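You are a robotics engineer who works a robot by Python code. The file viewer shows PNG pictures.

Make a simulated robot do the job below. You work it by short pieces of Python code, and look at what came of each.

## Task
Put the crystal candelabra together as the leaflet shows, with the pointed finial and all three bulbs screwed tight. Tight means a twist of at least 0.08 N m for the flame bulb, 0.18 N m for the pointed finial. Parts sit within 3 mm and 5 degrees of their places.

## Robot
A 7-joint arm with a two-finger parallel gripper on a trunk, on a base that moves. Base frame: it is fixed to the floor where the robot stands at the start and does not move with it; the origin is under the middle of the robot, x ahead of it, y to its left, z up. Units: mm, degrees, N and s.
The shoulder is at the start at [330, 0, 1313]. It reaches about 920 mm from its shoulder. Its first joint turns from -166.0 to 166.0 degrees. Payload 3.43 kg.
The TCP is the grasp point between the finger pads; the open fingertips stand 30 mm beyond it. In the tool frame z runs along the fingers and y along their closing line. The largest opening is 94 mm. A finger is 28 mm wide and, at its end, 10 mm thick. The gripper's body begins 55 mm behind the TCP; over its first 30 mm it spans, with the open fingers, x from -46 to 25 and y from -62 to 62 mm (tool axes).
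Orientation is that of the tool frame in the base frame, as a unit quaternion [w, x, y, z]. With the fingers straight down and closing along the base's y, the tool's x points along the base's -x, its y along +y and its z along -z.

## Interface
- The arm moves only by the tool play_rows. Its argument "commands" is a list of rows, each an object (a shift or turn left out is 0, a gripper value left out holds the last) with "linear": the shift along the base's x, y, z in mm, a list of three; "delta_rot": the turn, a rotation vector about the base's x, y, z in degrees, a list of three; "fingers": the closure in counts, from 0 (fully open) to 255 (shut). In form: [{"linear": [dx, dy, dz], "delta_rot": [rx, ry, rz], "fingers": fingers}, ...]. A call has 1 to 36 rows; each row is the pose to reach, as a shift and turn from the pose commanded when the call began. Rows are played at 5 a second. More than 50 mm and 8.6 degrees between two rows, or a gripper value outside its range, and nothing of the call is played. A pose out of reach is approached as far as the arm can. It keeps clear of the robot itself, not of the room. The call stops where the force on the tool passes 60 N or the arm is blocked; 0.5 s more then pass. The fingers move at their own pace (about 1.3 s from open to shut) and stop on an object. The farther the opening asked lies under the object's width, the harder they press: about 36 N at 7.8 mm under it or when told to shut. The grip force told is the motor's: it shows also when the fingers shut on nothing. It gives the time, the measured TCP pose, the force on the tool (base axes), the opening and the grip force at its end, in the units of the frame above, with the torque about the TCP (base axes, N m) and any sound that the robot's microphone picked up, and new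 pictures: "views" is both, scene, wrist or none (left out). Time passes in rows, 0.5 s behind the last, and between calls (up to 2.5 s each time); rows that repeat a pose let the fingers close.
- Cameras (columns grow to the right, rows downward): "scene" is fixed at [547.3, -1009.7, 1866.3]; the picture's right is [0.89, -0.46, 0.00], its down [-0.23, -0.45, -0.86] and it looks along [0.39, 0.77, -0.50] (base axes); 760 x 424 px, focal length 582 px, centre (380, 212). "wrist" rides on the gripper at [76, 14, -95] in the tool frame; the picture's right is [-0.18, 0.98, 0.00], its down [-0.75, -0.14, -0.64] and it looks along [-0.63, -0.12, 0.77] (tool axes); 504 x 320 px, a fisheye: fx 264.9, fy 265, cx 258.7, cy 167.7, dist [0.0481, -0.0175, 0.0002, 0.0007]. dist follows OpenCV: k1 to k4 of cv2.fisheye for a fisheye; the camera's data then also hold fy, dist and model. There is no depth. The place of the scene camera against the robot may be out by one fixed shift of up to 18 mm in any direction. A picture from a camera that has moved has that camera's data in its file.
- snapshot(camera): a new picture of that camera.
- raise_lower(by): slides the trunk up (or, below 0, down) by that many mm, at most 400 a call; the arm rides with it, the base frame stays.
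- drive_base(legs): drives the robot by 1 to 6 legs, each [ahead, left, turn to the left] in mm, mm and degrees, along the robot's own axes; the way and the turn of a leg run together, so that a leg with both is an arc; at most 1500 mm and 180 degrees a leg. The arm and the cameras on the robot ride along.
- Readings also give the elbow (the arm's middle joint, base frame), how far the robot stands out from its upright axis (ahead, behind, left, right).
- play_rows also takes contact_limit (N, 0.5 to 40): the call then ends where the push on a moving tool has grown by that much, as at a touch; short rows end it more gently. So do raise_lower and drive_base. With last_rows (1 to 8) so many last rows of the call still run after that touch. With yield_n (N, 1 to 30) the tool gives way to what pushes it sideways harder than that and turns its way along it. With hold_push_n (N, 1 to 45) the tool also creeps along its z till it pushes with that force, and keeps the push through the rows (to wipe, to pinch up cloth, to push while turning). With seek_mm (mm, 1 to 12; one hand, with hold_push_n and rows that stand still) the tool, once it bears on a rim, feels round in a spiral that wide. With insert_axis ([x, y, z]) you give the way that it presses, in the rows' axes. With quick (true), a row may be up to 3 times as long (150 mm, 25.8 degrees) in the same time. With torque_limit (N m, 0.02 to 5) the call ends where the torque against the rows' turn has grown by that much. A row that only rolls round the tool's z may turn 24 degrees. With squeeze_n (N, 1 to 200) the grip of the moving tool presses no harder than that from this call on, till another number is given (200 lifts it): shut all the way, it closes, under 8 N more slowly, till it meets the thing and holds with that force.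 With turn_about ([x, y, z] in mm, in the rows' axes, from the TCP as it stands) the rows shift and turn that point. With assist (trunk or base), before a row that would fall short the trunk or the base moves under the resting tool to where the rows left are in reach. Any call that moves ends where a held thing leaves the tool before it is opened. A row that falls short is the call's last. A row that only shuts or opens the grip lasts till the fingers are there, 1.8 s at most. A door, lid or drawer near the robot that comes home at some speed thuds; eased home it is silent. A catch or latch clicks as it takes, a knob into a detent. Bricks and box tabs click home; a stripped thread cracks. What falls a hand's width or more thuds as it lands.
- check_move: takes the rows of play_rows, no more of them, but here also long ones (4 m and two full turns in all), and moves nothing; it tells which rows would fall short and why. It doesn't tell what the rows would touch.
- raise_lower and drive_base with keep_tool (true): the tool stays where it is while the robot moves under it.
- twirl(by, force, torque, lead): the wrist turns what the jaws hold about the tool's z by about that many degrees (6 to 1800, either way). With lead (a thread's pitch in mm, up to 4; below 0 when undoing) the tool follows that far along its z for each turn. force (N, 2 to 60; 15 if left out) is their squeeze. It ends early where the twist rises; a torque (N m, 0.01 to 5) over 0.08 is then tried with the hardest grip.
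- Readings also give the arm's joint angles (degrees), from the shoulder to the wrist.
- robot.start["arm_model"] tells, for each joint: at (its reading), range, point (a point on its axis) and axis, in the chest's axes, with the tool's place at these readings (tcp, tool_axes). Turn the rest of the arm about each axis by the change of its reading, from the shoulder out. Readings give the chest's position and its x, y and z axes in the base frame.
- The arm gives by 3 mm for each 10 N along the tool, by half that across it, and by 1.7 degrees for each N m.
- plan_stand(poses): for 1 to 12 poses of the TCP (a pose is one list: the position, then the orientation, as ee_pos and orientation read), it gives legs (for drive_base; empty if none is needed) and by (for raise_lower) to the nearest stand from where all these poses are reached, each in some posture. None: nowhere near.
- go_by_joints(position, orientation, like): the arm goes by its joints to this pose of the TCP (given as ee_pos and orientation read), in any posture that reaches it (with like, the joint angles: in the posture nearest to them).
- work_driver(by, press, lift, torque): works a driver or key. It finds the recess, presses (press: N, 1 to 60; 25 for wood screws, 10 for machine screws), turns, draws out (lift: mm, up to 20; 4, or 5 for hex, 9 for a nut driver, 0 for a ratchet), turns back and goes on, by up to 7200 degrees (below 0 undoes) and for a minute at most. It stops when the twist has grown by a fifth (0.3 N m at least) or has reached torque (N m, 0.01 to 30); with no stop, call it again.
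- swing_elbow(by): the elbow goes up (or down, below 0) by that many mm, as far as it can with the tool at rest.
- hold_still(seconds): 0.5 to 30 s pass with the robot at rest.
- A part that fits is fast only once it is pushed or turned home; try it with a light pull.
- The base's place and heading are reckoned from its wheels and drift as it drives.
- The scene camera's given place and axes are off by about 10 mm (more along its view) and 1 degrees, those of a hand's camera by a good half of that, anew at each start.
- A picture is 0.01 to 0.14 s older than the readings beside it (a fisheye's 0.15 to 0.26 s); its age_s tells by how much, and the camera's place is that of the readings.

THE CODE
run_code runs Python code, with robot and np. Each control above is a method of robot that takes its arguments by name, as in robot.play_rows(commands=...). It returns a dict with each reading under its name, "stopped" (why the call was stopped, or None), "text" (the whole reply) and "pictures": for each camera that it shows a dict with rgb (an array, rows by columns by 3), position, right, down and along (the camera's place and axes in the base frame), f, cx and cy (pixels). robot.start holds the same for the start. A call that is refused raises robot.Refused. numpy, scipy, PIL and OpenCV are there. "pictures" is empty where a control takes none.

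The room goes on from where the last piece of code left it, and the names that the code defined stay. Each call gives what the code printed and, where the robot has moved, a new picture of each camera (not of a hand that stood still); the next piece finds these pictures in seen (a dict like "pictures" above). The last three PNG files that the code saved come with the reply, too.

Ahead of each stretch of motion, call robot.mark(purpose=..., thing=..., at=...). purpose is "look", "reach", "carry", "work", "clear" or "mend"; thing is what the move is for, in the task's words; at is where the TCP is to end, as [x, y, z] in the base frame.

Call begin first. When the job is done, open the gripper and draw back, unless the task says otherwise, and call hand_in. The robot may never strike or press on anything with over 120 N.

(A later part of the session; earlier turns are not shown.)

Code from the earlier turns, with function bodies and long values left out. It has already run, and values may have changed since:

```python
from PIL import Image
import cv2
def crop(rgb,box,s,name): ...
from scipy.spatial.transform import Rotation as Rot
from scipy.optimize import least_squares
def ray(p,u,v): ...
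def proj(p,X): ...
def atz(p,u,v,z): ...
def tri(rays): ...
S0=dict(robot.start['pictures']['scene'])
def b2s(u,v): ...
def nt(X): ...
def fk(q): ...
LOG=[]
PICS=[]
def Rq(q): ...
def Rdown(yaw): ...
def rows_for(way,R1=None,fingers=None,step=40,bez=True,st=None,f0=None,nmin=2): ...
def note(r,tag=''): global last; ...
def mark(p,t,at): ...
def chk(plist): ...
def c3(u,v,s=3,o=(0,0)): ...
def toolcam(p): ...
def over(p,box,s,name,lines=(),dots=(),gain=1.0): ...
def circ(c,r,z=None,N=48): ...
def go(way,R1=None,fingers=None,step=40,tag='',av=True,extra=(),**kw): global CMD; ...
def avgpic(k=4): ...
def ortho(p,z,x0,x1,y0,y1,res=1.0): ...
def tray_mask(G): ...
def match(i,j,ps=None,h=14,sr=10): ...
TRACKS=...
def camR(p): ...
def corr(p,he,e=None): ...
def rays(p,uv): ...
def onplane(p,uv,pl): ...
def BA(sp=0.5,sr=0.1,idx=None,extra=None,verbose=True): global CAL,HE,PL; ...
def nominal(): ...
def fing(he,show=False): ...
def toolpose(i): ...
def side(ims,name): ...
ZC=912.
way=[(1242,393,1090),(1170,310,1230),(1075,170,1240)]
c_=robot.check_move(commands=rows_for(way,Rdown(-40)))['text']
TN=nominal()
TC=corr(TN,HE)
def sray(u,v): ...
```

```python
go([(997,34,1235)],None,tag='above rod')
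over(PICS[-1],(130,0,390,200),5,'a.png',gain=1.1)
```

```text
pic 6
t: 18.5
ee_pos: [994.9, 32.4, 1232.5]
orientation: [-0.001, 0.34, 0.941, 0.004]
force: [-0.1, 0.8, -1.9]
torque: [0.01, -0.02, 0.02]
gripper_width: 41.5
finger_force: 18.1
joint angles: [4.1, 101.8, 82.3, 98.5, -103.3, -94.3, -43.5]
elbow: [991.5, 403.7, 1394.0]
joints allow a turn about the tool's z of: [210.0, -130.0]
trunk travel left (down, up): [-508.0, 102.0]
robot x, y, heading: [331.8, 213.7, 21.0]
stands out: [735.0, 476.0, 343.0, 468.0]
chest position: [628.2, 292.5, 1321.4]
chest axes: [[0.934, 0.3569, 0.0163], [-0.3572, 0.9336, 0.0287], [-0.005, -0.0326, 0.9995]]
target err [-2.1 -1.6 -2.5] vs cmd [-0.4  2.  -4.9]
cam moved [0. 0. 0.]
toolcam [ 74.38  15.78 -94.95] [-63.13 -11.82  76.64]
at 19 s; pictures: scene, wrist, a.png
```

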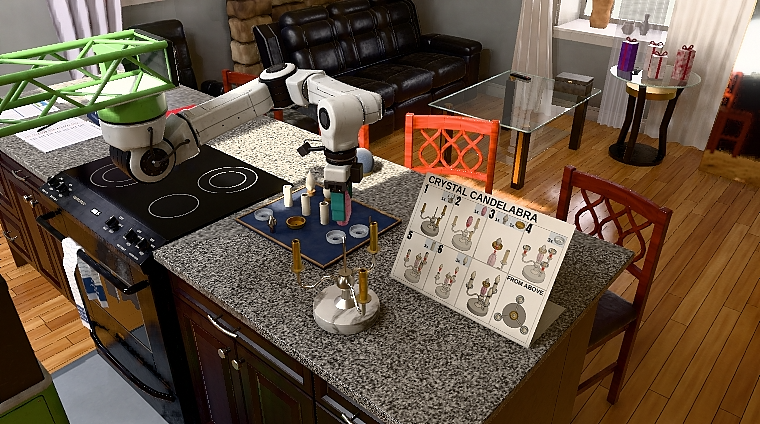

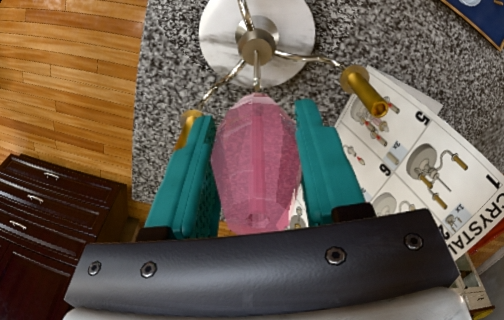

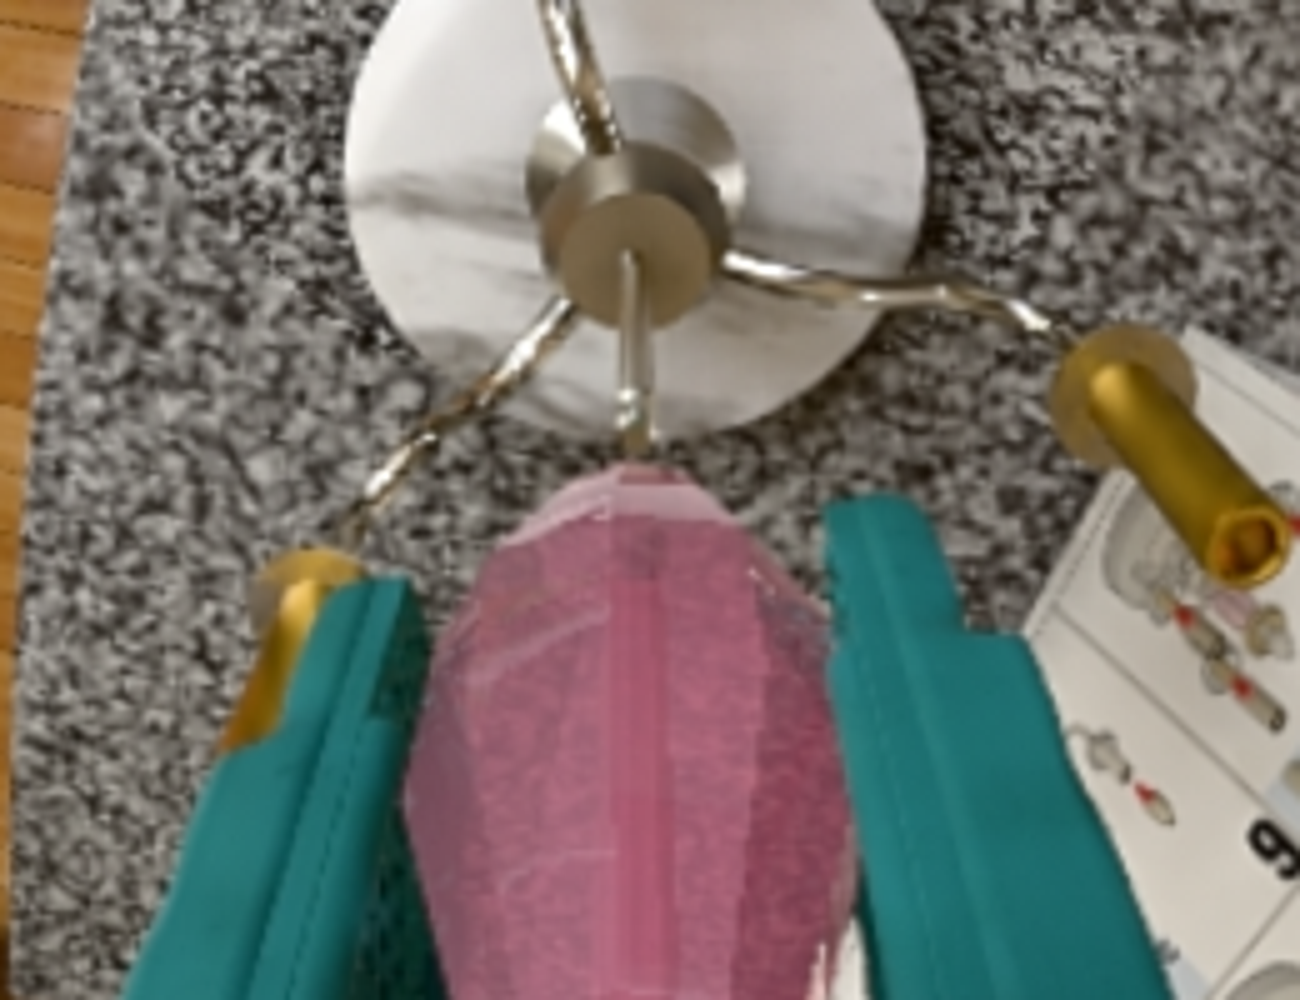

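```python
for i in range(6): match(i,6)
TRACKS['hub']={5:c3(507,258,7,(70,60)),6:c3(634,261,5,(130,0))}
TN=nominal();BA(extra=fing,sp=0.7,sr=0.12);TC=corr(TN,HE);print(TN['position'],TC['position'])
hub,e=tri([ray(CAL[i],*q) for i,q in TRACKS['hub'].items()]);print('hub',hub,e)
for i in (4,5,6):
    X,R=toolpose(i);print(X,PICS[i]['ee'],np.degrees(R.apply([0,0,1])[:2]),np.degrees(Rq(PICS[i]['q']).apply([0,0,1])[:2]))
pb,e=tri([ray(CAL[3],*c3(410,205,10,(220,50))),ray(CAL[2],*c3(363,207,10,(200,150))),ray(CAL[4],*c3(534,346,5,(150,40)))]);print('pink bottom',pb,e)
X,R=toolpose(4);print('in tool',R.inv().apply(pb-X))
for z in (54,56,58): print(atz(TC,*c3(534,346,5,(150,40)),z),atz(TC,*c3(543,895,5,(150,40)),z-87))
a=over(PICS[6]['scene'],(320,180,370,285),9,None)
b_=over(CAL[6],(215,25,300,130),9,None,[circ(hub,16),circ(hub,3,1141)])
side([a,b_],'a.png')
```

```text
1 6 21 [-0.64  4.04] [0.13 0.19]
2 6 44 [-0.18 -0.7 ] [0.18 0.19]
3 6 58 [ 2.47 -2.44] [0.19 0.48]
4 6 33 [1.56 2.32] [0.65 0.59]
5 6 176 [ 2.87 -1.38] [0.6  0.16]
he [-0.01  0.23 -0.1   0.22  1.2   0.59] sd [0.1  0.09 0.1  0.29 0.4  1.79] plane [913.96  -2.67  -0.76] [1.93 1.65 1.43] rms 0.117 cost 128.1
0 [ 0.07 -0.19 -0.03 -5.59  5.14  3.26]
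1 [ 0.02 -0.02 -0.08 -0.13  0.65 -0.4 ]
2 [ 0.02  0.05  0.05 -2.13 -1.22  1.41]
3 [-0.26  0.19  0.05  0.59 -0.51  0.66]
4 [ 0.14  0.05  0.01  0.21 -1.05 -0.91]
5 [-0.06 -0.1  -0.    0.52  0.7  -0.12]
6 [ 0.08  0.06  0.07  0.24  1.09 -0.46]
[ 76.54  14.74 -94.4 ] [ 75.22  14.72 -94.72]
hub [ 997.38   33.22 1038.31] [0.012543899081721826, 0.012543899082104805]
[1242.58  392.42  974.46] [1242.1  393.4  975.5] [0.15 0.25] [ 0.11 -0.01]
[1074.97  169.06 1241.91] [1074.9  169.6 1241.3] [0.21 0.04] [0.04 0.11]
[ 997.36   33.02 1232.46] [ 994.9   32.4 1232.5] [-0.04  0.52] [0.05 0.47]
pink bottom [1240.71  392.38  923.35] [0.19132889398466912, 0.8452537427794277, 0.85212575932587]
in tool [ 1.92 -0.62 51.11]
[ 0.09 -0.13 54.  ] [  0.43   0.99 -33.  ]
[-0.92 -0.33 56.  ] [ -2.     0.55 -31.  ]
[-1.93 -0.53 58.  ] [ -4.42   0.1  -29.  ]
at 19 s; pictures: a.png
```

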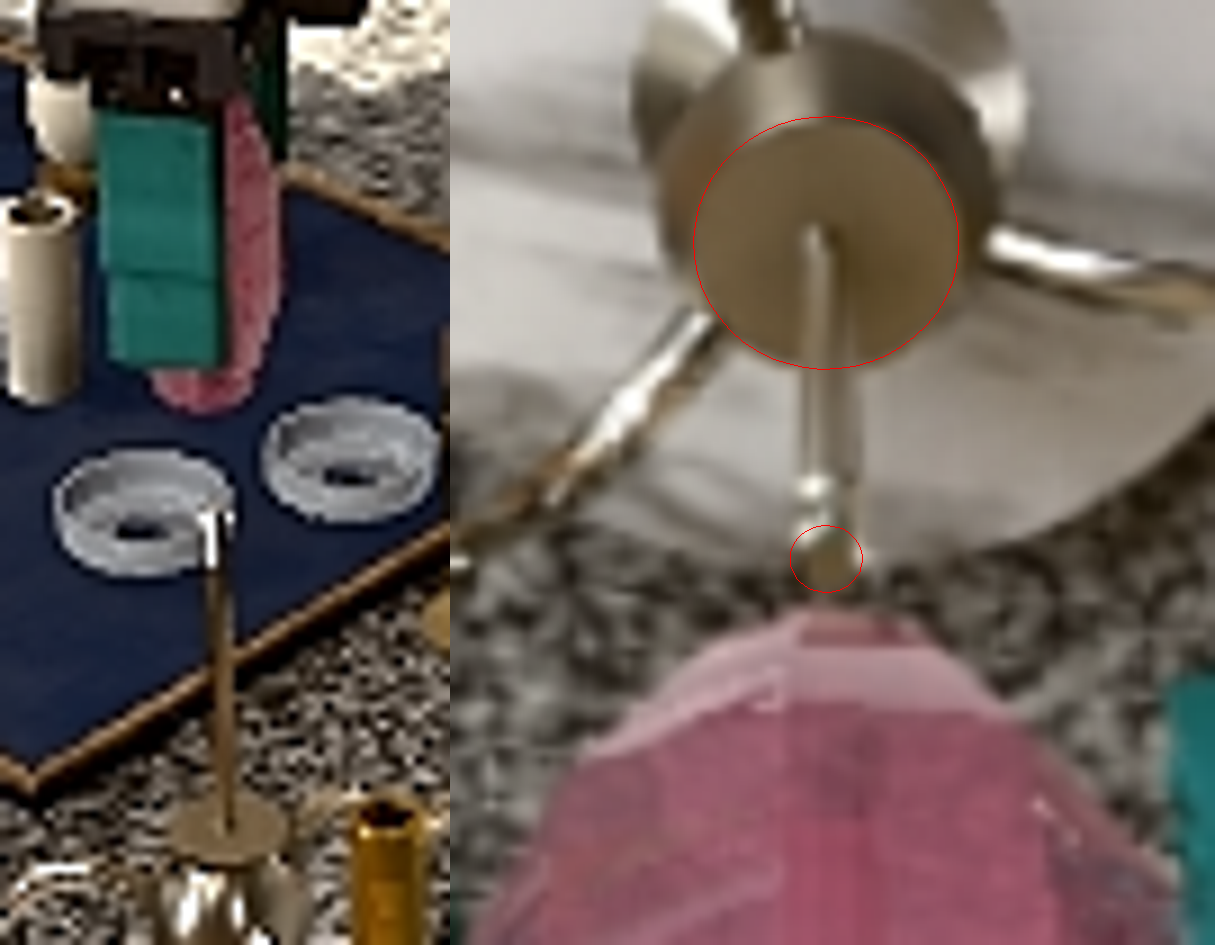

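```python
def est(p=None):
    p=p or PICS[-1];c=corr(p,HE);Rw=camR(c)@camR(TC).T
    return c['position']-Rw@TC['position'],Rot.from_matrix(Rw)
def play(rows,tag='',**kw):
    r=note(robot.play_rows(commands=rows,views='both',**kw),tag);avgpic()
    X,R=est();print('cam-derived tcp',X,'tilt',np.degrees(R.apply([0,0,1])[:2]))
    return r
def lin(d,N,rot=(0,0,0),d0=(0,0,0),rot0=(0,0,0),**kw):
    d=np.array(d,float);d0=np.array(d0,float);rot=np.array(rot,float);rot0=np.array(rot0,float)
    return [dict(linear=[float(x) for x in d0+(d-d0)*i/N],delta_rot=[float(x) for x in rot0+(rot-rot0)*i/N],**kw) for i in range(1,N+1)]
mark('carry','pink crystal',(997.5,33.4,1092))
d1=(0.3,0.2,-25);ro=(-0.3,0,0)
r=play(lin(d1,3,ro)+lin((0.3,0.2,-143),22,ro,d1,ro),'pink down',contact_limit=4)
a=over(PICS[-1]['scene'],(310,180,380,305),7,None)
b_=over(PICS[-1],(190,40,330,240),4.5,None)
side([a,b_],'a.png')
```

```text
pic 7
t: 21.0
ee_pos: [992.9, 32.8, 1194.9]
orientation: [0.001, 0.339, 0.941, 0.0]
force: [-0.5, 0.4, -2.4]
torque: [0.01, 0.02, 0.02]
gripper_width: 41.5
finger_force: 17.4
joint angles: [3.8, 98.2, 84.5, 100.9, -99.6, -92.0, -44.8]
elbow: [996.2, 407.6, 1370.7]
joints allow a turn about the tool's z of: [220.0, -130.0]
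trunk travel left (down, up): [-508.0, 102.0]
robot x, y, heading: [331.8, 213.6, 21.0]
stands out: [739.0, 476.0, 343.0, 465.0]
chest position: [628.3, 292.4, 1321.3]
chest axes: [[0.9341, 0.3567, 0.0163], [-0.357, 0.9337, 0.0287], [-0.0049, -0.0326, 0.9995]]
stopped in row 8: the force on the tool changed by as much as was asked; the commanded pose now lies on the row's line, as far along as the tool got
cam moved [0. 0. 0.]
cam-derived tcp [ 992.44   31.77 1194.84] tilt [-0.04 -0.08]
at 21 s; pictures: scene, wrist, a.png
```

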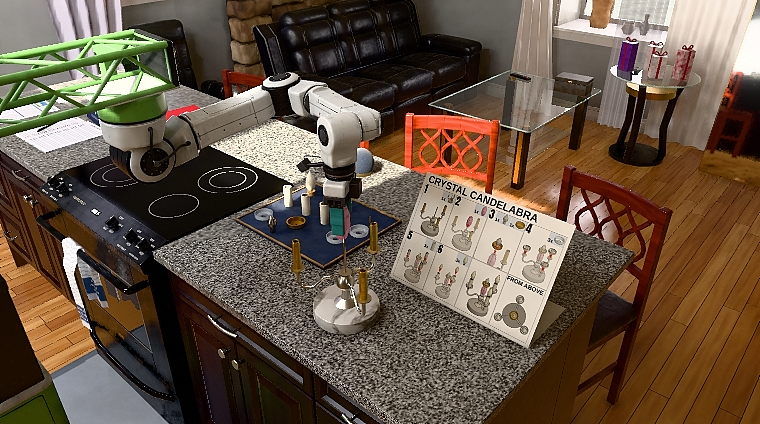

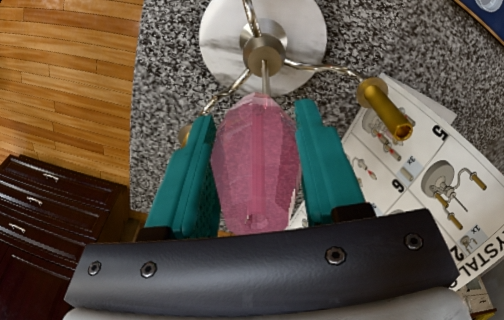

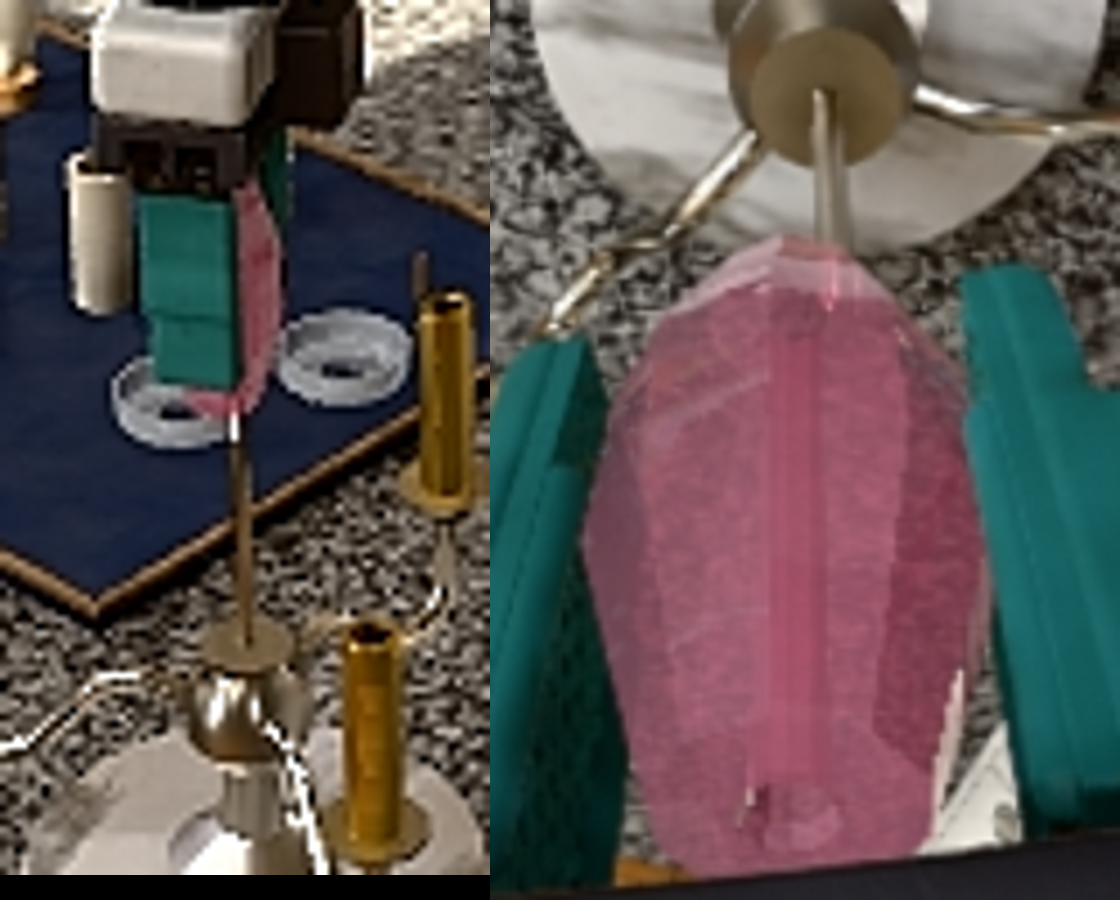

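```python
REF={i:CAL[i] for i in range(1,7)}
BOX=(650,1500,-350,750)
ORT={}
def getort(i):
    if i not in ORT:
        A,m,G=ortho(REF[i],ZC,*BOX);ORT[i]=(cv2.GaussianBlur(A.mean(2),(0,0),0.8),m&~tray_mask(G))
    return ORT[i]
ZC=914.
def loc(j=-1,refs=None,h=14,sr=9):
    j=j%len(PICS);p=corr(PICS[j],HE)
    B,mb,G=ortho(p,ZC,*BOX);B=cv2.GaussianBlur(B.mean(2),(0,0),0.8);XY=[];UV=[]
    for i in refs or REF:
        A,ma=getort(i)
        ok=cv2.erode((ma&mb).astype(np.uint8),np.ones((2*h+3,2*h+3)),borderValue=0)>0
        for y in range(h+sr,A.shape[0]-h-sr,16):
            for x in range(h+sr,A.shape[1]-h-sr,16):
                if not ok[y,x]: continue
                T=A[y-h:y+h+1,x-h:x+h+1]
                if T.std()<6: continue
                R=cv2.matchTemplate(B[y-h-sr:y+h+sr+1,x-h-sr:x+h+sr+1],T,cv2.TM_CCOEFF_NORMED)
                _,mx,_,(u,v)=cv2.minMaxLoc(R)
                if mx<0.7 or min(u,v)<3 or max(u,v)>2*sr-3: continue
                R2=R.copy();R2[v-3:v+4,u-3:u+4]=-1
                if R2.max()>mx-0.25: continue
                du=0.5*(R[v,u-1]-R[v,u+1])/(R[v,u-1]-2*mx+R[v,u+1]);dv=0.5*(R[v-1,u]-R[v+1,u])/(R[v-1,u]-2*mx+R[v+1,u])
                XY.append(onplane(REF[i],[proj(REF[i],G[y,x])],PL)[0]);UV.append(proj(p,G[y,x]+[u+du-sr,v+dv-sr,0]))
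    XY=np.array(XY);UV=np.array(UV)
    if len(XY)>=6:
        f=lambda e:np.r_[((onplane(corr(PICS[j],HE,e),UV,PL)-XY)[:,:2]/0.25).ravel(),e[:3]/0.12,e[3:]/0.9]
        s=least_squares(f,np.zeros(6),loss='soft_l1');e=s.x;rms=s.fun[:-6].std()*0.25
    else: e=np.zeros(6);rms=0
    CAL[j]=corr(PICS[j],HE,e);X,R=toolpose(j)
    print('loc',j,'n',len(XY),'rms %.2f'%rms,'e',e,'TCP',X,'tilt',np.degrees(R.apply([0,0,1])[:2]))
    return X,R
for j in (6,7):
    X,R=loc(j);print('bottom',X+R.apply([0,-0.1,54]))
print(atz(CAL[7],*c3(829-490,96,4.5,(190,40)),1038.3))
print(seen['wrist']['position'],PICS[7]['position'])
```

```text
loc 6 n 762 rms 0.10 e [ 0.07  0.06  0.07  0.19  1.18 -0.47] TCP [ 997.32   33.1  1232.47] tilt [-0.04  0.51]
bottom [ 997.22   33.5  1178.47]
loc 7 n 685 rms 0.17 e [ 0.04  0.01 -0.03 -0.42 -2.06  0.16] TCP [ 991.97   29.74 1194.96] tilt [-0.05 -0.05]
bottom [ 991.85   29.62 1140.96]
[ 997.81   34.17 1038.3 ]
[ 943.    92.1 1289.2] [ 943.    92.1 1289.2]
at 21 s; pictures: none, as the robot has not moved
```

```python
def play(rows,tag='',tip=None,**kw):
    r=note(robot.play_rows(commands=rows,views='both',**kw),tag);avgpic()
    global X,R
    X,R=loc()
    if tip is not None: print('tip',X+R.apply(tip))
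    return r
def view(sbox=(310,180,380,305),wbox=(190,20,330,220),lines=(),name='a.png',gain=1.1):
    a=over(PICS[-1]['scene'],sbox,900/(sbox[3]-sbox[1]),None)
    b_=over(CAL[len(PICS)-1],wbox,900/(wbox[3]-wbox[1]),None,lines,gain=gain)
    side([a,b_],name)
mark('carry','pink crystal',(997.5,33.4,1092))
r=play(lin((1.5,1,2),1)+lin((5.8,4.1,2),1),'pink shift',tip=(0,-0.1,54))
view()
```

```text
pic 8
t: 22.3
ee_pos: [998.5, 36.9, 1197.5]
orientation: [0.001, 0.339, 0.941, 0.0]
force: [0.2, -0.6, -2.4]
torque: [-0.02, 0.01, 0.0]
gripper_width: 41.5
finger_force: 17.3
joint angles: [3.3, 98.2, 84.2, 100.4, -99.6, -92.3, -43.9]
elbow: [997.6, 409.1, 1370.8]
joints allow a turn about the tool's z of: [210.0, -130.0]
trunk travel left (down, up): [-508.0, 102.0]
robot x, y, heading: [331.8, 213.6, 21.0]
stands out: [739.0, 476.0, 343.0, 463.0]
chest position: [628.2, 292.4, 1321.4]
chest axes: [[0.9341, 0.3567, 0.0163], [-0.357, 0.9336, 0.0287], [-0.005, -0.0326, 0.9995]]
cam moved [0. 0. 0.]
loc 8 n 701 rms 0.12 e [-0.04  0.02  0.07 -0.44 -4.27 -0.46] TCP [ 997.38   33.29 1196.42] tilt [-0.11 -0.08]
tip [ 997.21   33.14 1142.42]
at 22 s; pictures: scene, wrist, a.png
```

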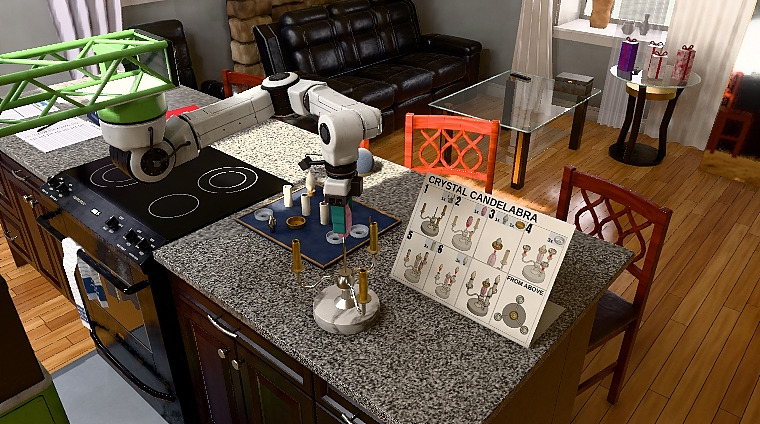

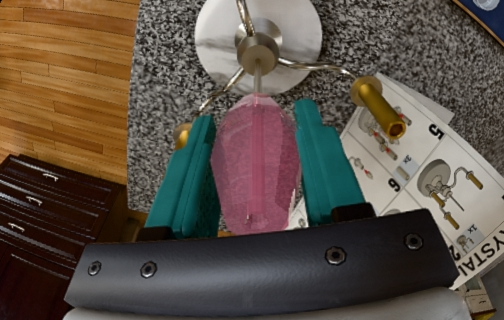

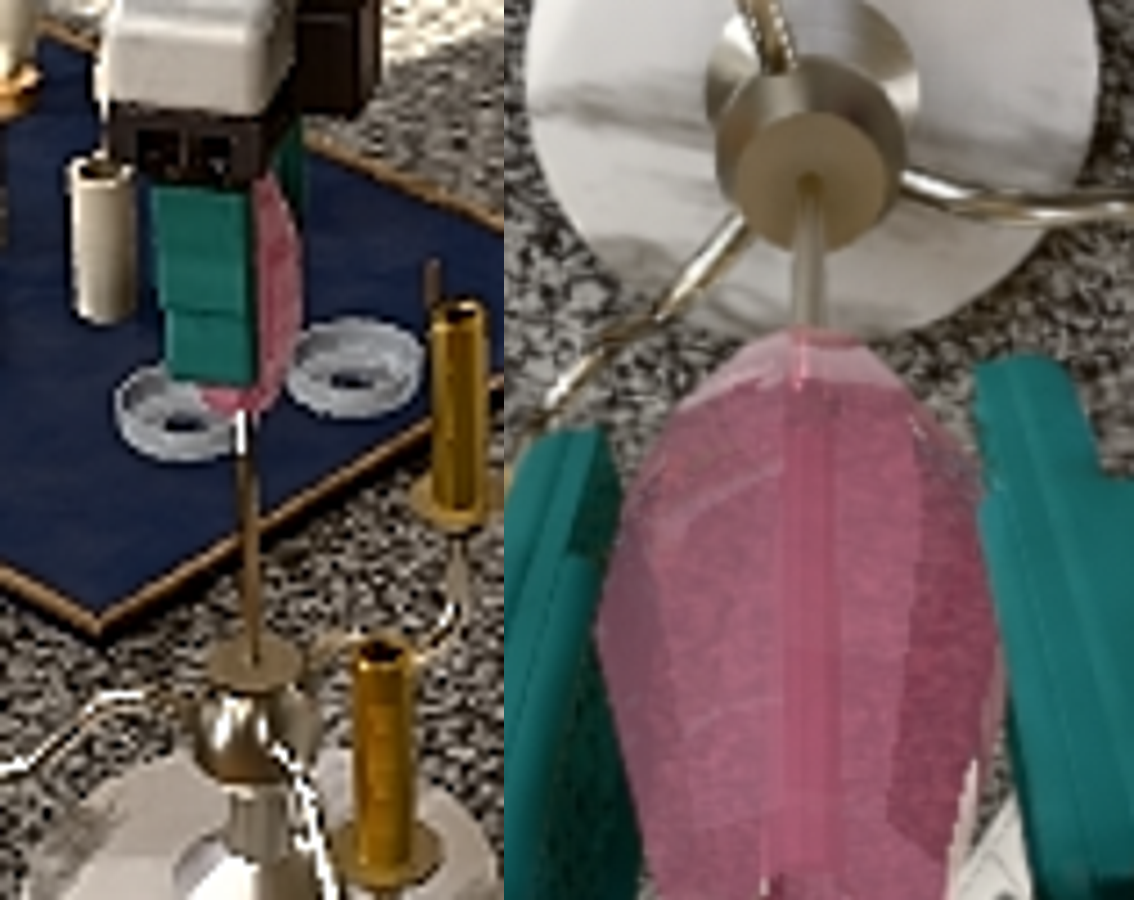

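```python
d1=(0.3,0.4,-6)
r=play(lin(d1,2)+lin((0.3,0.4,-106),20,(0,0,0),d1),'pink down',tip=(0,-0.1,54),contact_limit=5)
view()
```

```text
pic 9
t: 25.1
ee_pos: [999.3, 36.9, 1153.3]
orientation: [0.009, 0.339, 0.941, 0.001]
force: [8.9, -2.6, -2.4]
torque: [-0.01, -0.09, -0.01]
gripper_width: 41.5
finger_force: 17.0
joint angles: [3.2, 95.7, 88.0, 102.3, -95.5, -88.5, -45.1]
elbow: [998.6, 412.7, 1350.4]
joints allow a turn about the tool's z of: [220.0, -130.0]
trunk travel left (down, up): [-508.0, 102.0]
robot x, y, heading: [331.9, 213.6, 21.0]
stands out: [741.0, 476.0, 343.0, 461.0]
chest position: [628.7, 292.5, 1320.6]
chest axes: [[0.934, 0.3568, 0.0161], [-0.3571, 0.9336, 0.0289], [-0.0047, -0.0327, 0.9995]]
stopped in row 11: the force on the tool changed by as much as was asked; the commanded pose now lies on the row's line, as far along as the tool got
cam moved [0. 0. 0.]
loc 9 n 651 rms 0.13 e [-0.07  0.16  0.19 -1.01 -2.95 -0.27] TCP [ 996.69   33.32 1154.77] tilt [ 0.87 -0.36]
tip [ 997.45   32.9  1100.78]
at 25 s; pictures: scene, wrist, a.png
```

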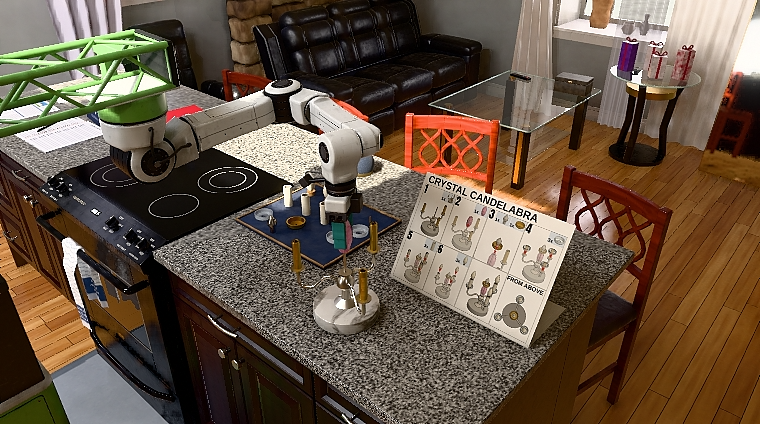

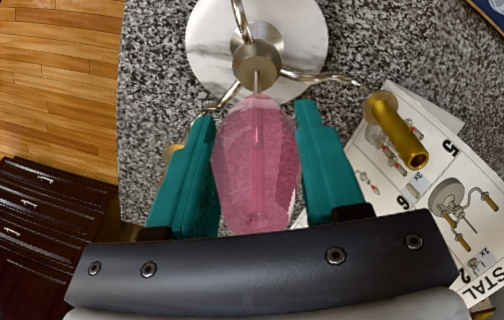

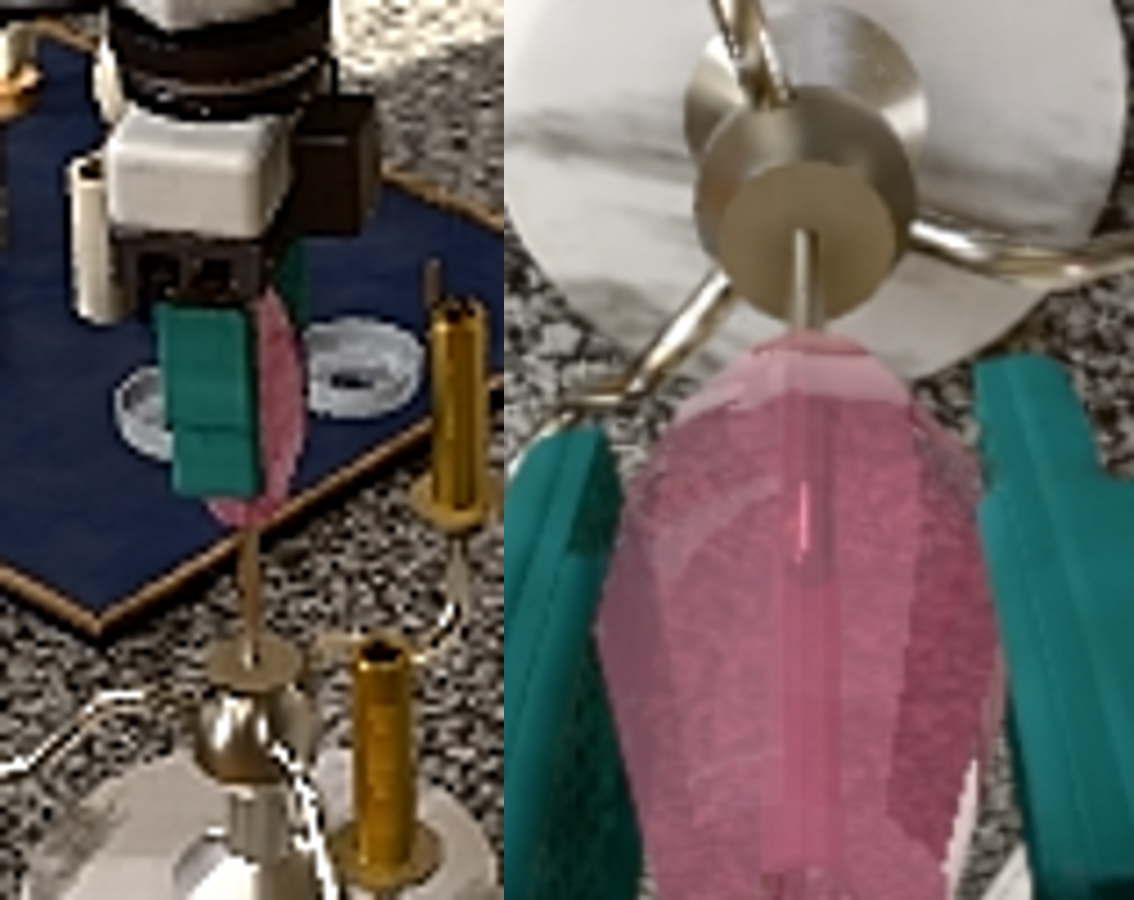

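```python
def locpic(p):
    PICS.append(p);o=loc();CAL.pop(len(PICS)-1);PICS.pop();return o
for j in (6,7,8,9):
    print(j,PICS[j]['age_s']);locpic(dict(PICS[j],rgb=PICS[j]['rgb1']))
s=robot.snapshot(camera='wrist');print(s['text'],s['taken'],s['pictures']['wrist']['age_s'],s['pictures']['wrist']['position'],PICS[9]['position'])
locpic(s['pictures']['wrist'])
for r_ in LOG:
    p,Rm,J=fk(np.array(r_['joint angles']));Cx=np.array(r_['chest axes']).T
    print(r_['t'],Cx@p+r_['chest position'],r_['ee_pos'],np.degrees((Cx@Rm)[:2,2]))
print(atz(CAL[9],*c3(808-504,241,4.5,(190,20)),1038.3))
```

```text
6 0.195
loc 10 n 762 rms 0.10 e [ 0.07  0.06  0.07  0.19  1.18 -0.47] TCP [ 997.31   33.1  1232.47] tilt [-0.03  0.51]
7 0.211
loc 10 n 685 rms 0.17 e [ 0.03  0.01 -0.03 -0.42 -2.06  0.16] TCP [ 991.97   29.74 1194.96] tilt [-0.05 -0.05]
8 0.204
loc 10 n 699 rms 0.11 e [-0.04  0.02  0.07 -0.44 -4.28 -0.47] TCP [ 997.38   33.29 1196.42] tilt [-0.11 -0.08]
9 0.2
loc 10 n 651 rms 0.13 e [-0.07  0.16  0.19 -1.02 -2.92 -0.28] TCP [ 996.68   33.34 1154.77] tilt [ 0.87 -0.36]
taken  0.2 [ 946.7   97.  1248.3] [ 946.7   97.  1248.3]
loc 10 n 651 rms 0.13 e [-0.07  0.16  0.19 -1.01 -2.95 -0.27] TCP [ 996.69   33.32 1154.77] tilt [ 0.87 -0.36]
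6.8 [ 926.63  539.24 1117.44] [926.9, 541.6, 1119.2] [-0.36  0.23]
9.1 [1090.01  451.64 1100.32] [1090.6, 451.8, 1100.7] [ 0.44 -0.08]
10.7 [1240.21  390.09 1052.84] [1241.5, 391.0, 1052.9] [-0.25 -0.26]
13.8 [1241.87  392.4   974.95] [1242.1, 393.4, 975.5] [0.19 0.17]
17.1 [1074.56  168.99 1242.24] [1074.9, 169.6, 1241.3] [0.16 0.06]
18.5 [ 996.29   31.48 1232.26] [994.9, 32.4, 1232.5] [0.03 0.42]
21.0 [ 993.2    32.72 1194.62] [992.9, 32.8, 1194.9] [-0.03  0.04]
22.3 [ 998.07   35.88 1197.15] [998.5, 36.9, 1197.5] [ 0.04 -0.04]
25.1 [ 997.88   36.22 1154.94] [999.3, 36.9, 1153.3] [ 0.97 -0.3 ]
[ 997.73   33.72 1038.3 ]
at 25 s; pictures: none, as the robot has not moved
```

```python
locpic(dict(PICS[1],rgb=PICS[1]['rgb1']));locpic(PICS[1])
r=play(lin((3,-1,-12),3),'pink down',tip=(0,-0.1,54))
```

```text
loc 10 n 366 rms 0.06 e [ 0.02 -0.   -0.08 -0.05  0.73 -0.27] TCP [ 925.35  541.97 1118.42] tilt [-0.45  0.18]
loc 10 n 365 rms 0.06 e [ 0.02 -0.   -0.08 -0.04  0.73 -0.25] TCP [ 925.35  541.98 1118.44] tilt [-0.45  0.18]
pic 10
t: 26.2
ee_pos: [997.8, 35.3, 1143.3]
orientation: [0.006, 0.34, 0.94, 0.001]
force: [2.3, 0.8, -1.2]
torque: [0.01, -0.05, -0.01]
gripper_width: 41.8
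finger_force: 17.5
joint angles: [3.4, 94.7, 88.8, 102.0, -94.6, -88.0, -44.9]
elbow: [996.5, 412.4, 1344.0]
joints allow a turn about the tool's z of: [210.0, -130.0]
trunk travel left (down, up): [-508.0, 102.0]
robot x, y, heading: [331.7, 213.7, 21.0]
stands out: [741.0, 476.0, 343.0, 463.0]
chest position: [628.2, 292.7, 1320.6]
chest axes: [[0.9341, 0.3567, 0.0162], [-0.357, 0.9336, 0.0287], [-0.0049, -0.0326, 0.9995]]
cam moved [0. 0. 0.]
loc 10 n 629 rms 0.13 e [-0.08  0.01  0.07 -1.79 -2.04  0.04] TCP [ 996.9    32.66 1144.18] tilt [ 0.63 -0.28]
tip [ 997.43   32.32 1090.19]
at 26 s; pictures: scene, wrist
```

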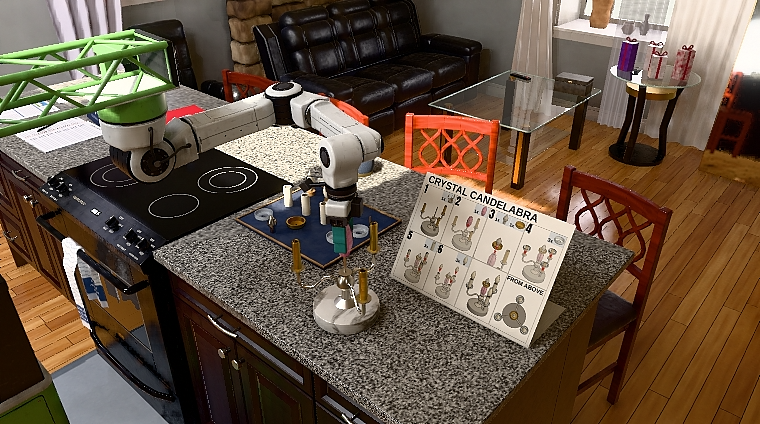

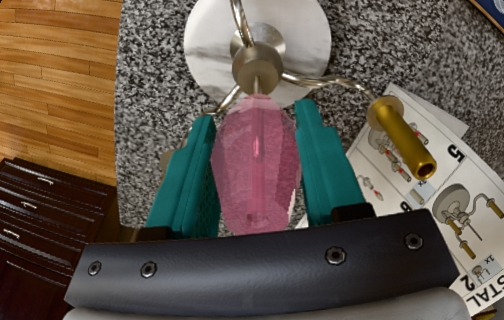

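```python
d1=(0.7,0.2,-8)
r=play(lin(d1,2)+lin((0.9,0.2,-54),9,(0,0,0),d1),'pink down',tip=(0,-0.1,54),contact_limit=4)
view()
```

```text
pic 11
t: 29.2
ee_pos: [998.7, 35.4, 1093.0]
orientation: [0.006, 0.338, 0.941, -0.002]
force: [7.4, 2.7, -3.6]
torque: [-0.12, 0.09, 0.03]
gripper_width: 41.7
finger_force: 17.7
joint angles: [3.8, 90.6, 93.5, 102.0, -89.8, -84.2, -45.5]
elbow: [1001.8, 407.6, 1317.5]
joints allow a turn about the tool's z of: [220.0, -120.0]
trunk travel left (down, up): [-510.0, 100.0]
robot x, y, heading: [331.9, 213.7, 21.0]
stands out: [740.0, 476.0, 343.0, 466.0]
chest position: [630.3, 292.1, 1322.4]
chest axes: [[0.934, 0.357, 0.016], [-0.3573, 0.9335, 0.0287], [-0.0047, -0.0325, 0.9995]]
stopped in row 11: the force on the tool changed by as much as was asked; the commanded pose now lies on the row's line, as far along as the tool got
cam moved [0. 0. 0.]
loc 11 n 527 rms 0.13 e [ 0.06  0.08 -0.06 -1.68 -2.56 -2.  ] TCP [ 997.12   32.56 1091.94] tilt [ 0.51 -0.38]
tip [ 997.54   32.12 1037.94]
at 29 s; pictures: scene, wrist, a.png
```

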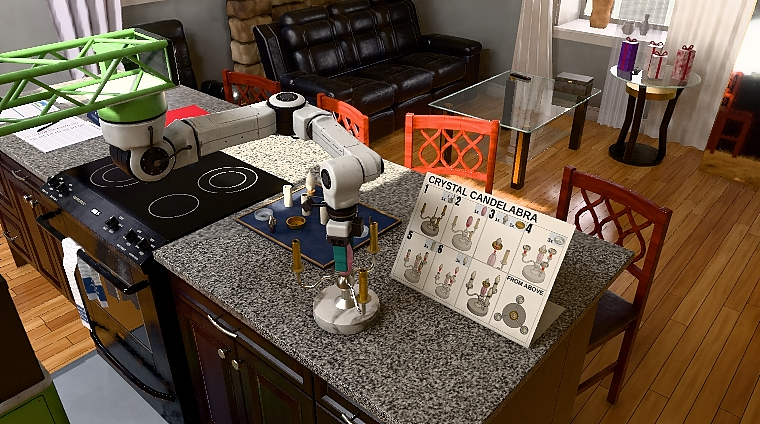

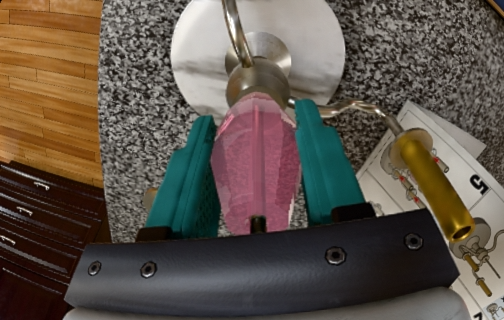

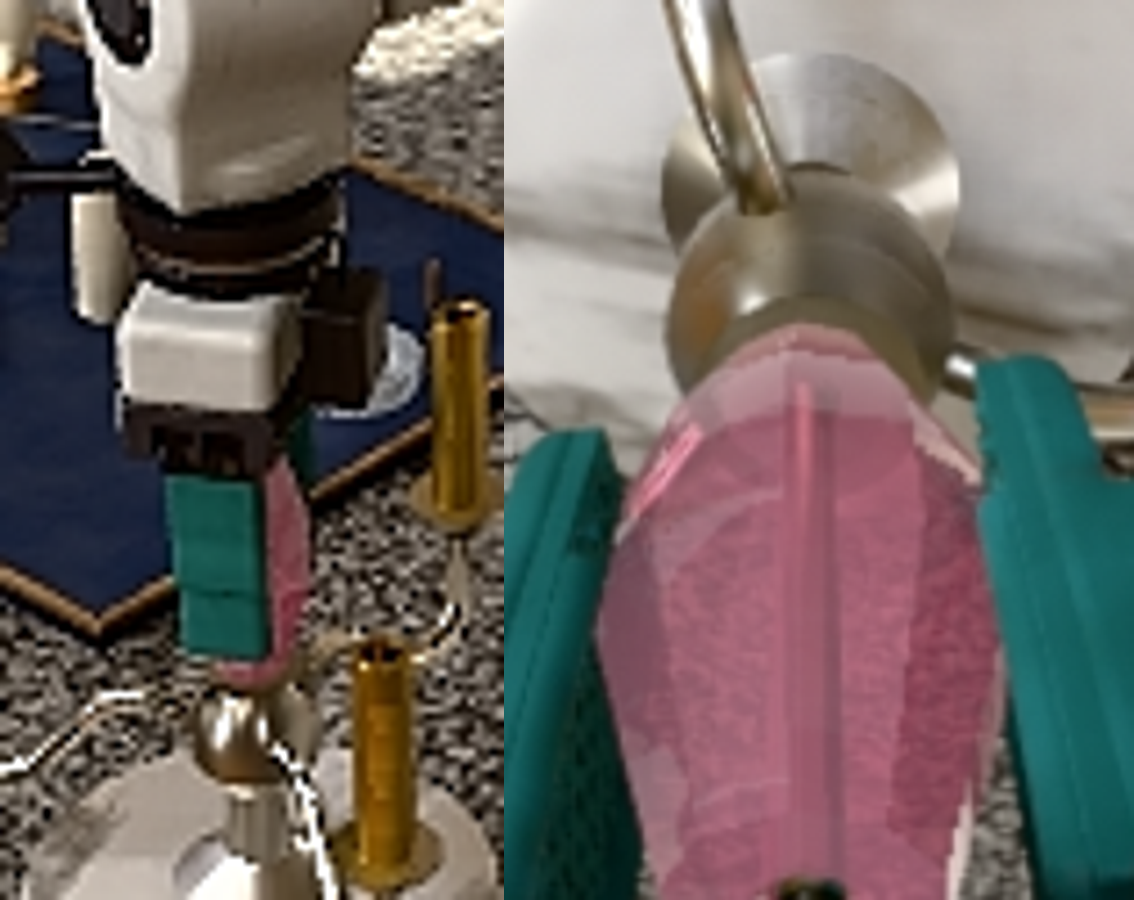

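```python
ZT=920.5
Q={}
for k,o in TRACKS.items():
    Q[k],e=tri([ray(CAL[i],*q) for i,q in o.items()]);print(k,Q[k],e)
Q['cap']=atz(CAL[1],*c3(618,398),ZT+2);Q['dishC']=atz(CAL[1],*c3(852,226),ZT+1);Q['dishA']=atz(CAL[2],*c3(500,261),ZT+1)
Q['dishB'],e=tri([ray(CAL[2],*c3(561,423)),ray(CAL[3],*c3(534,87)),ray(CAL[4],134,52)]);print(e)
print(Q)
c=Q['cap']
Ls=[circ(c,28,ZT+15),circ(c,23,ZT)]
side([over(CAL[1],(170,60,240,170),8,None,Ls,gain=1.6),over(CAL[2],(230,0,320,40),8,None,Ls,gain=1.3)],'a.png')
over(S0,(250,200,320,240),18,'b.png',gain=1.3)
```

```text
s3 [1113.47  454.8   991.1 ] [0.21754685387435443, 0.2175468538743757]
s2 [1082.62  534.49  989.88] [0.05207468911288502, 0.05207468911257748]
s1 [1050.43  613.91  990.48] [0.21830674357905996, 0.21830674357905241]
b3 [1207.42  491.92 1010.57] [0.10715505197326956, 0.10715505197303132]
hub [ 997.38   33.25 1038.35] [0.02486712703905511, 0.024867127038925622]
[0.1310407909483333, 0.05643972894756453, 0.17762086495678817]
{'s3': array([1113.47,  454.8 ,  991.1 ]), 's2': array([1082.62,  534.49,  989.88]), 's1': array([1050.43,  613.91,  990.48]), 'b3': array([1207.42,  491.92, 1010.57]), 'hub': array([ 997.38,   33.25, 1038.35]), 'cap': array([1029.34,  474.88,  922.5 ]), 'dishC': array([953.05, 572.56, 921.5 ]), 'dishA': array([1104.46,  341.77,  921.5 ]), 'dishB': array([1178.92,  342.04,  924.96])}
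at 29 s; pictures: a.png, b.png
```

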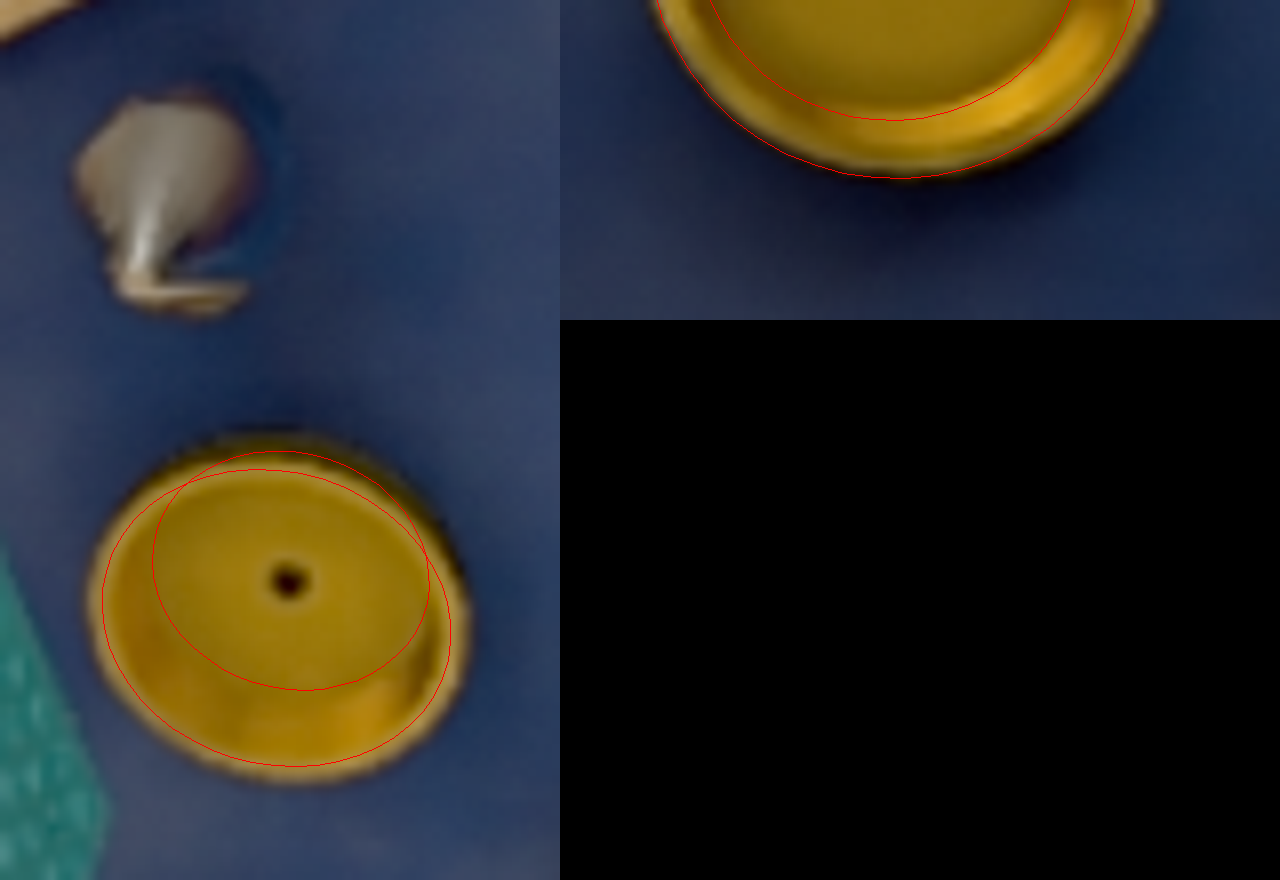

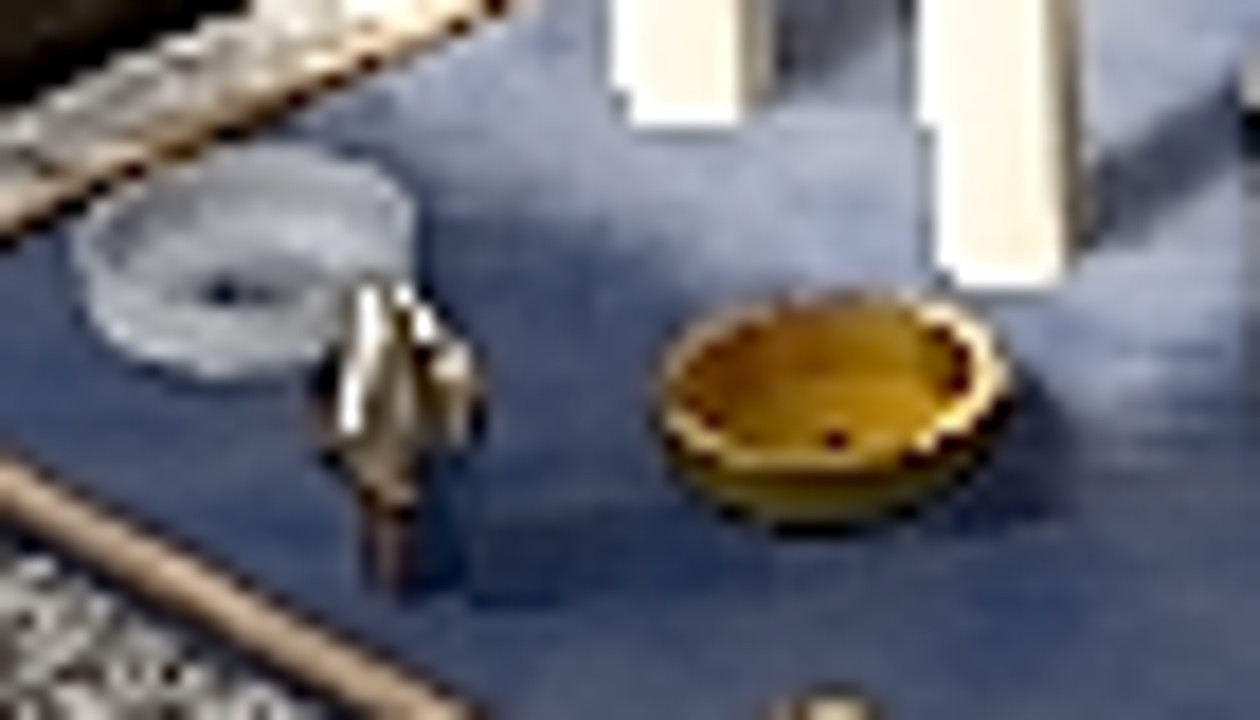

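```python
def persp(p,target,fov,size=800,gain=1.0):
    a=np.array(target,float)-p['position'];a/=np.linalg.norm(a);rt=np.cross(a,[0,0,1]);rt/=np.linalg.norm(rt);dn=np.cross(a,rt)
    g=np.linspace(-1,1,size)*np.tan(np.radians(fov/2));U,V=np.meshgrid(g,g)
    uv=proj(p,p['position']+100*(a+U[...,None]*rt+V[...,None]*dn)).astype(np.float32)
    im=cv2.remap(p['rgb'].astype(np.float32),uv[...,0],uv[...,1],cv2.INTER_CUBIC)
    return Image.fromarray((255*(np.clip(im,0,255)/255)**(1/gain)).astype(np.uint8))
o,d=ray(CAL[6],372,135)
o2,d2=ray(CAL[8],375,145)
side([persp(CAL[6],o+d*100,26),persp(CAL[8],o2+d2*100,26)],'a.png')
```

```text
at 29 s; pictures: a.png
```

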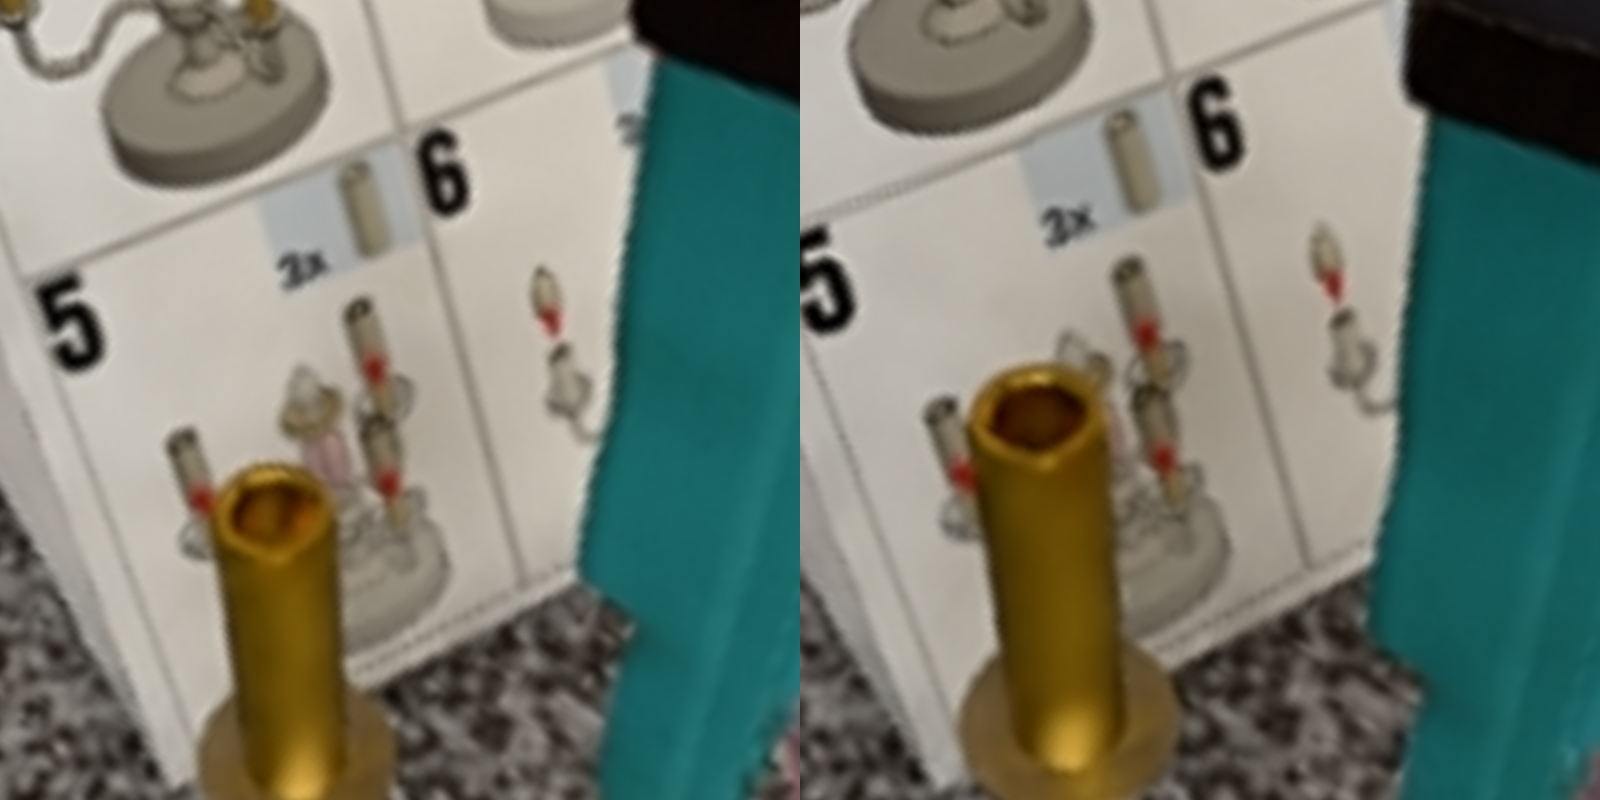

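```python
mark('clear','pink crystal',(997,33,1195))
r=play([{'linear':[0,0,0],'fingers':25}]+lin((0,0,20),1,fingers=25)+lin((0,0,103),3,d0=(0,0,20),fingers=25),'pink clear')
o,d=ray(CAL[12],300,190)
side([persp(CAL[12],o+d*100,45),over(CAL[12],(220,30,300,130),8,None)],'a.png')
```

```text
pic 12
t: 31.9
ee_pos: [996.9, 34.3, 1196.2]
orientation: [0.008, 0.339, 0.941, -0.003]
force: [0.4, -0.7, -0.3]
torque: [0.01, 0.02, 0.02]
gripper_width: 84.5
finger_force: 0.1
joint angles: [3.4, 97.6, 83.9, 101.3, -98.5, -92.0, -45.0]
elbow: [996.8, 409.1, 1368.0]
joints allow a turn about the tool's z of: [220.0, -130.0]
trunk travel left (down, up): [-510.0, 100.0]
robot x, y, heading: [331.8, 213.6, 21.0]
stands out: [740.0, 476.0, 343.0, 463.0]
chest position: [628.7, 292.0, 1323.3]
chest axes: [[0.9341, 0.3567, 0.0162], [-0.3571, 0.9336, 0.0287], [-0.0049, -0.0326, 0.9995]]
cam moved [0. 0. 0.]
loc 12 n 642 rms 0.13 e [-0.01 -0.06  0.1  -3.36 -2.39 -0.72] TCP [ 993.59   30.46 1195.67] tilt [ 0.75 -0.7 ]
at 32 s; pictures: scene, wrist, a.png
```

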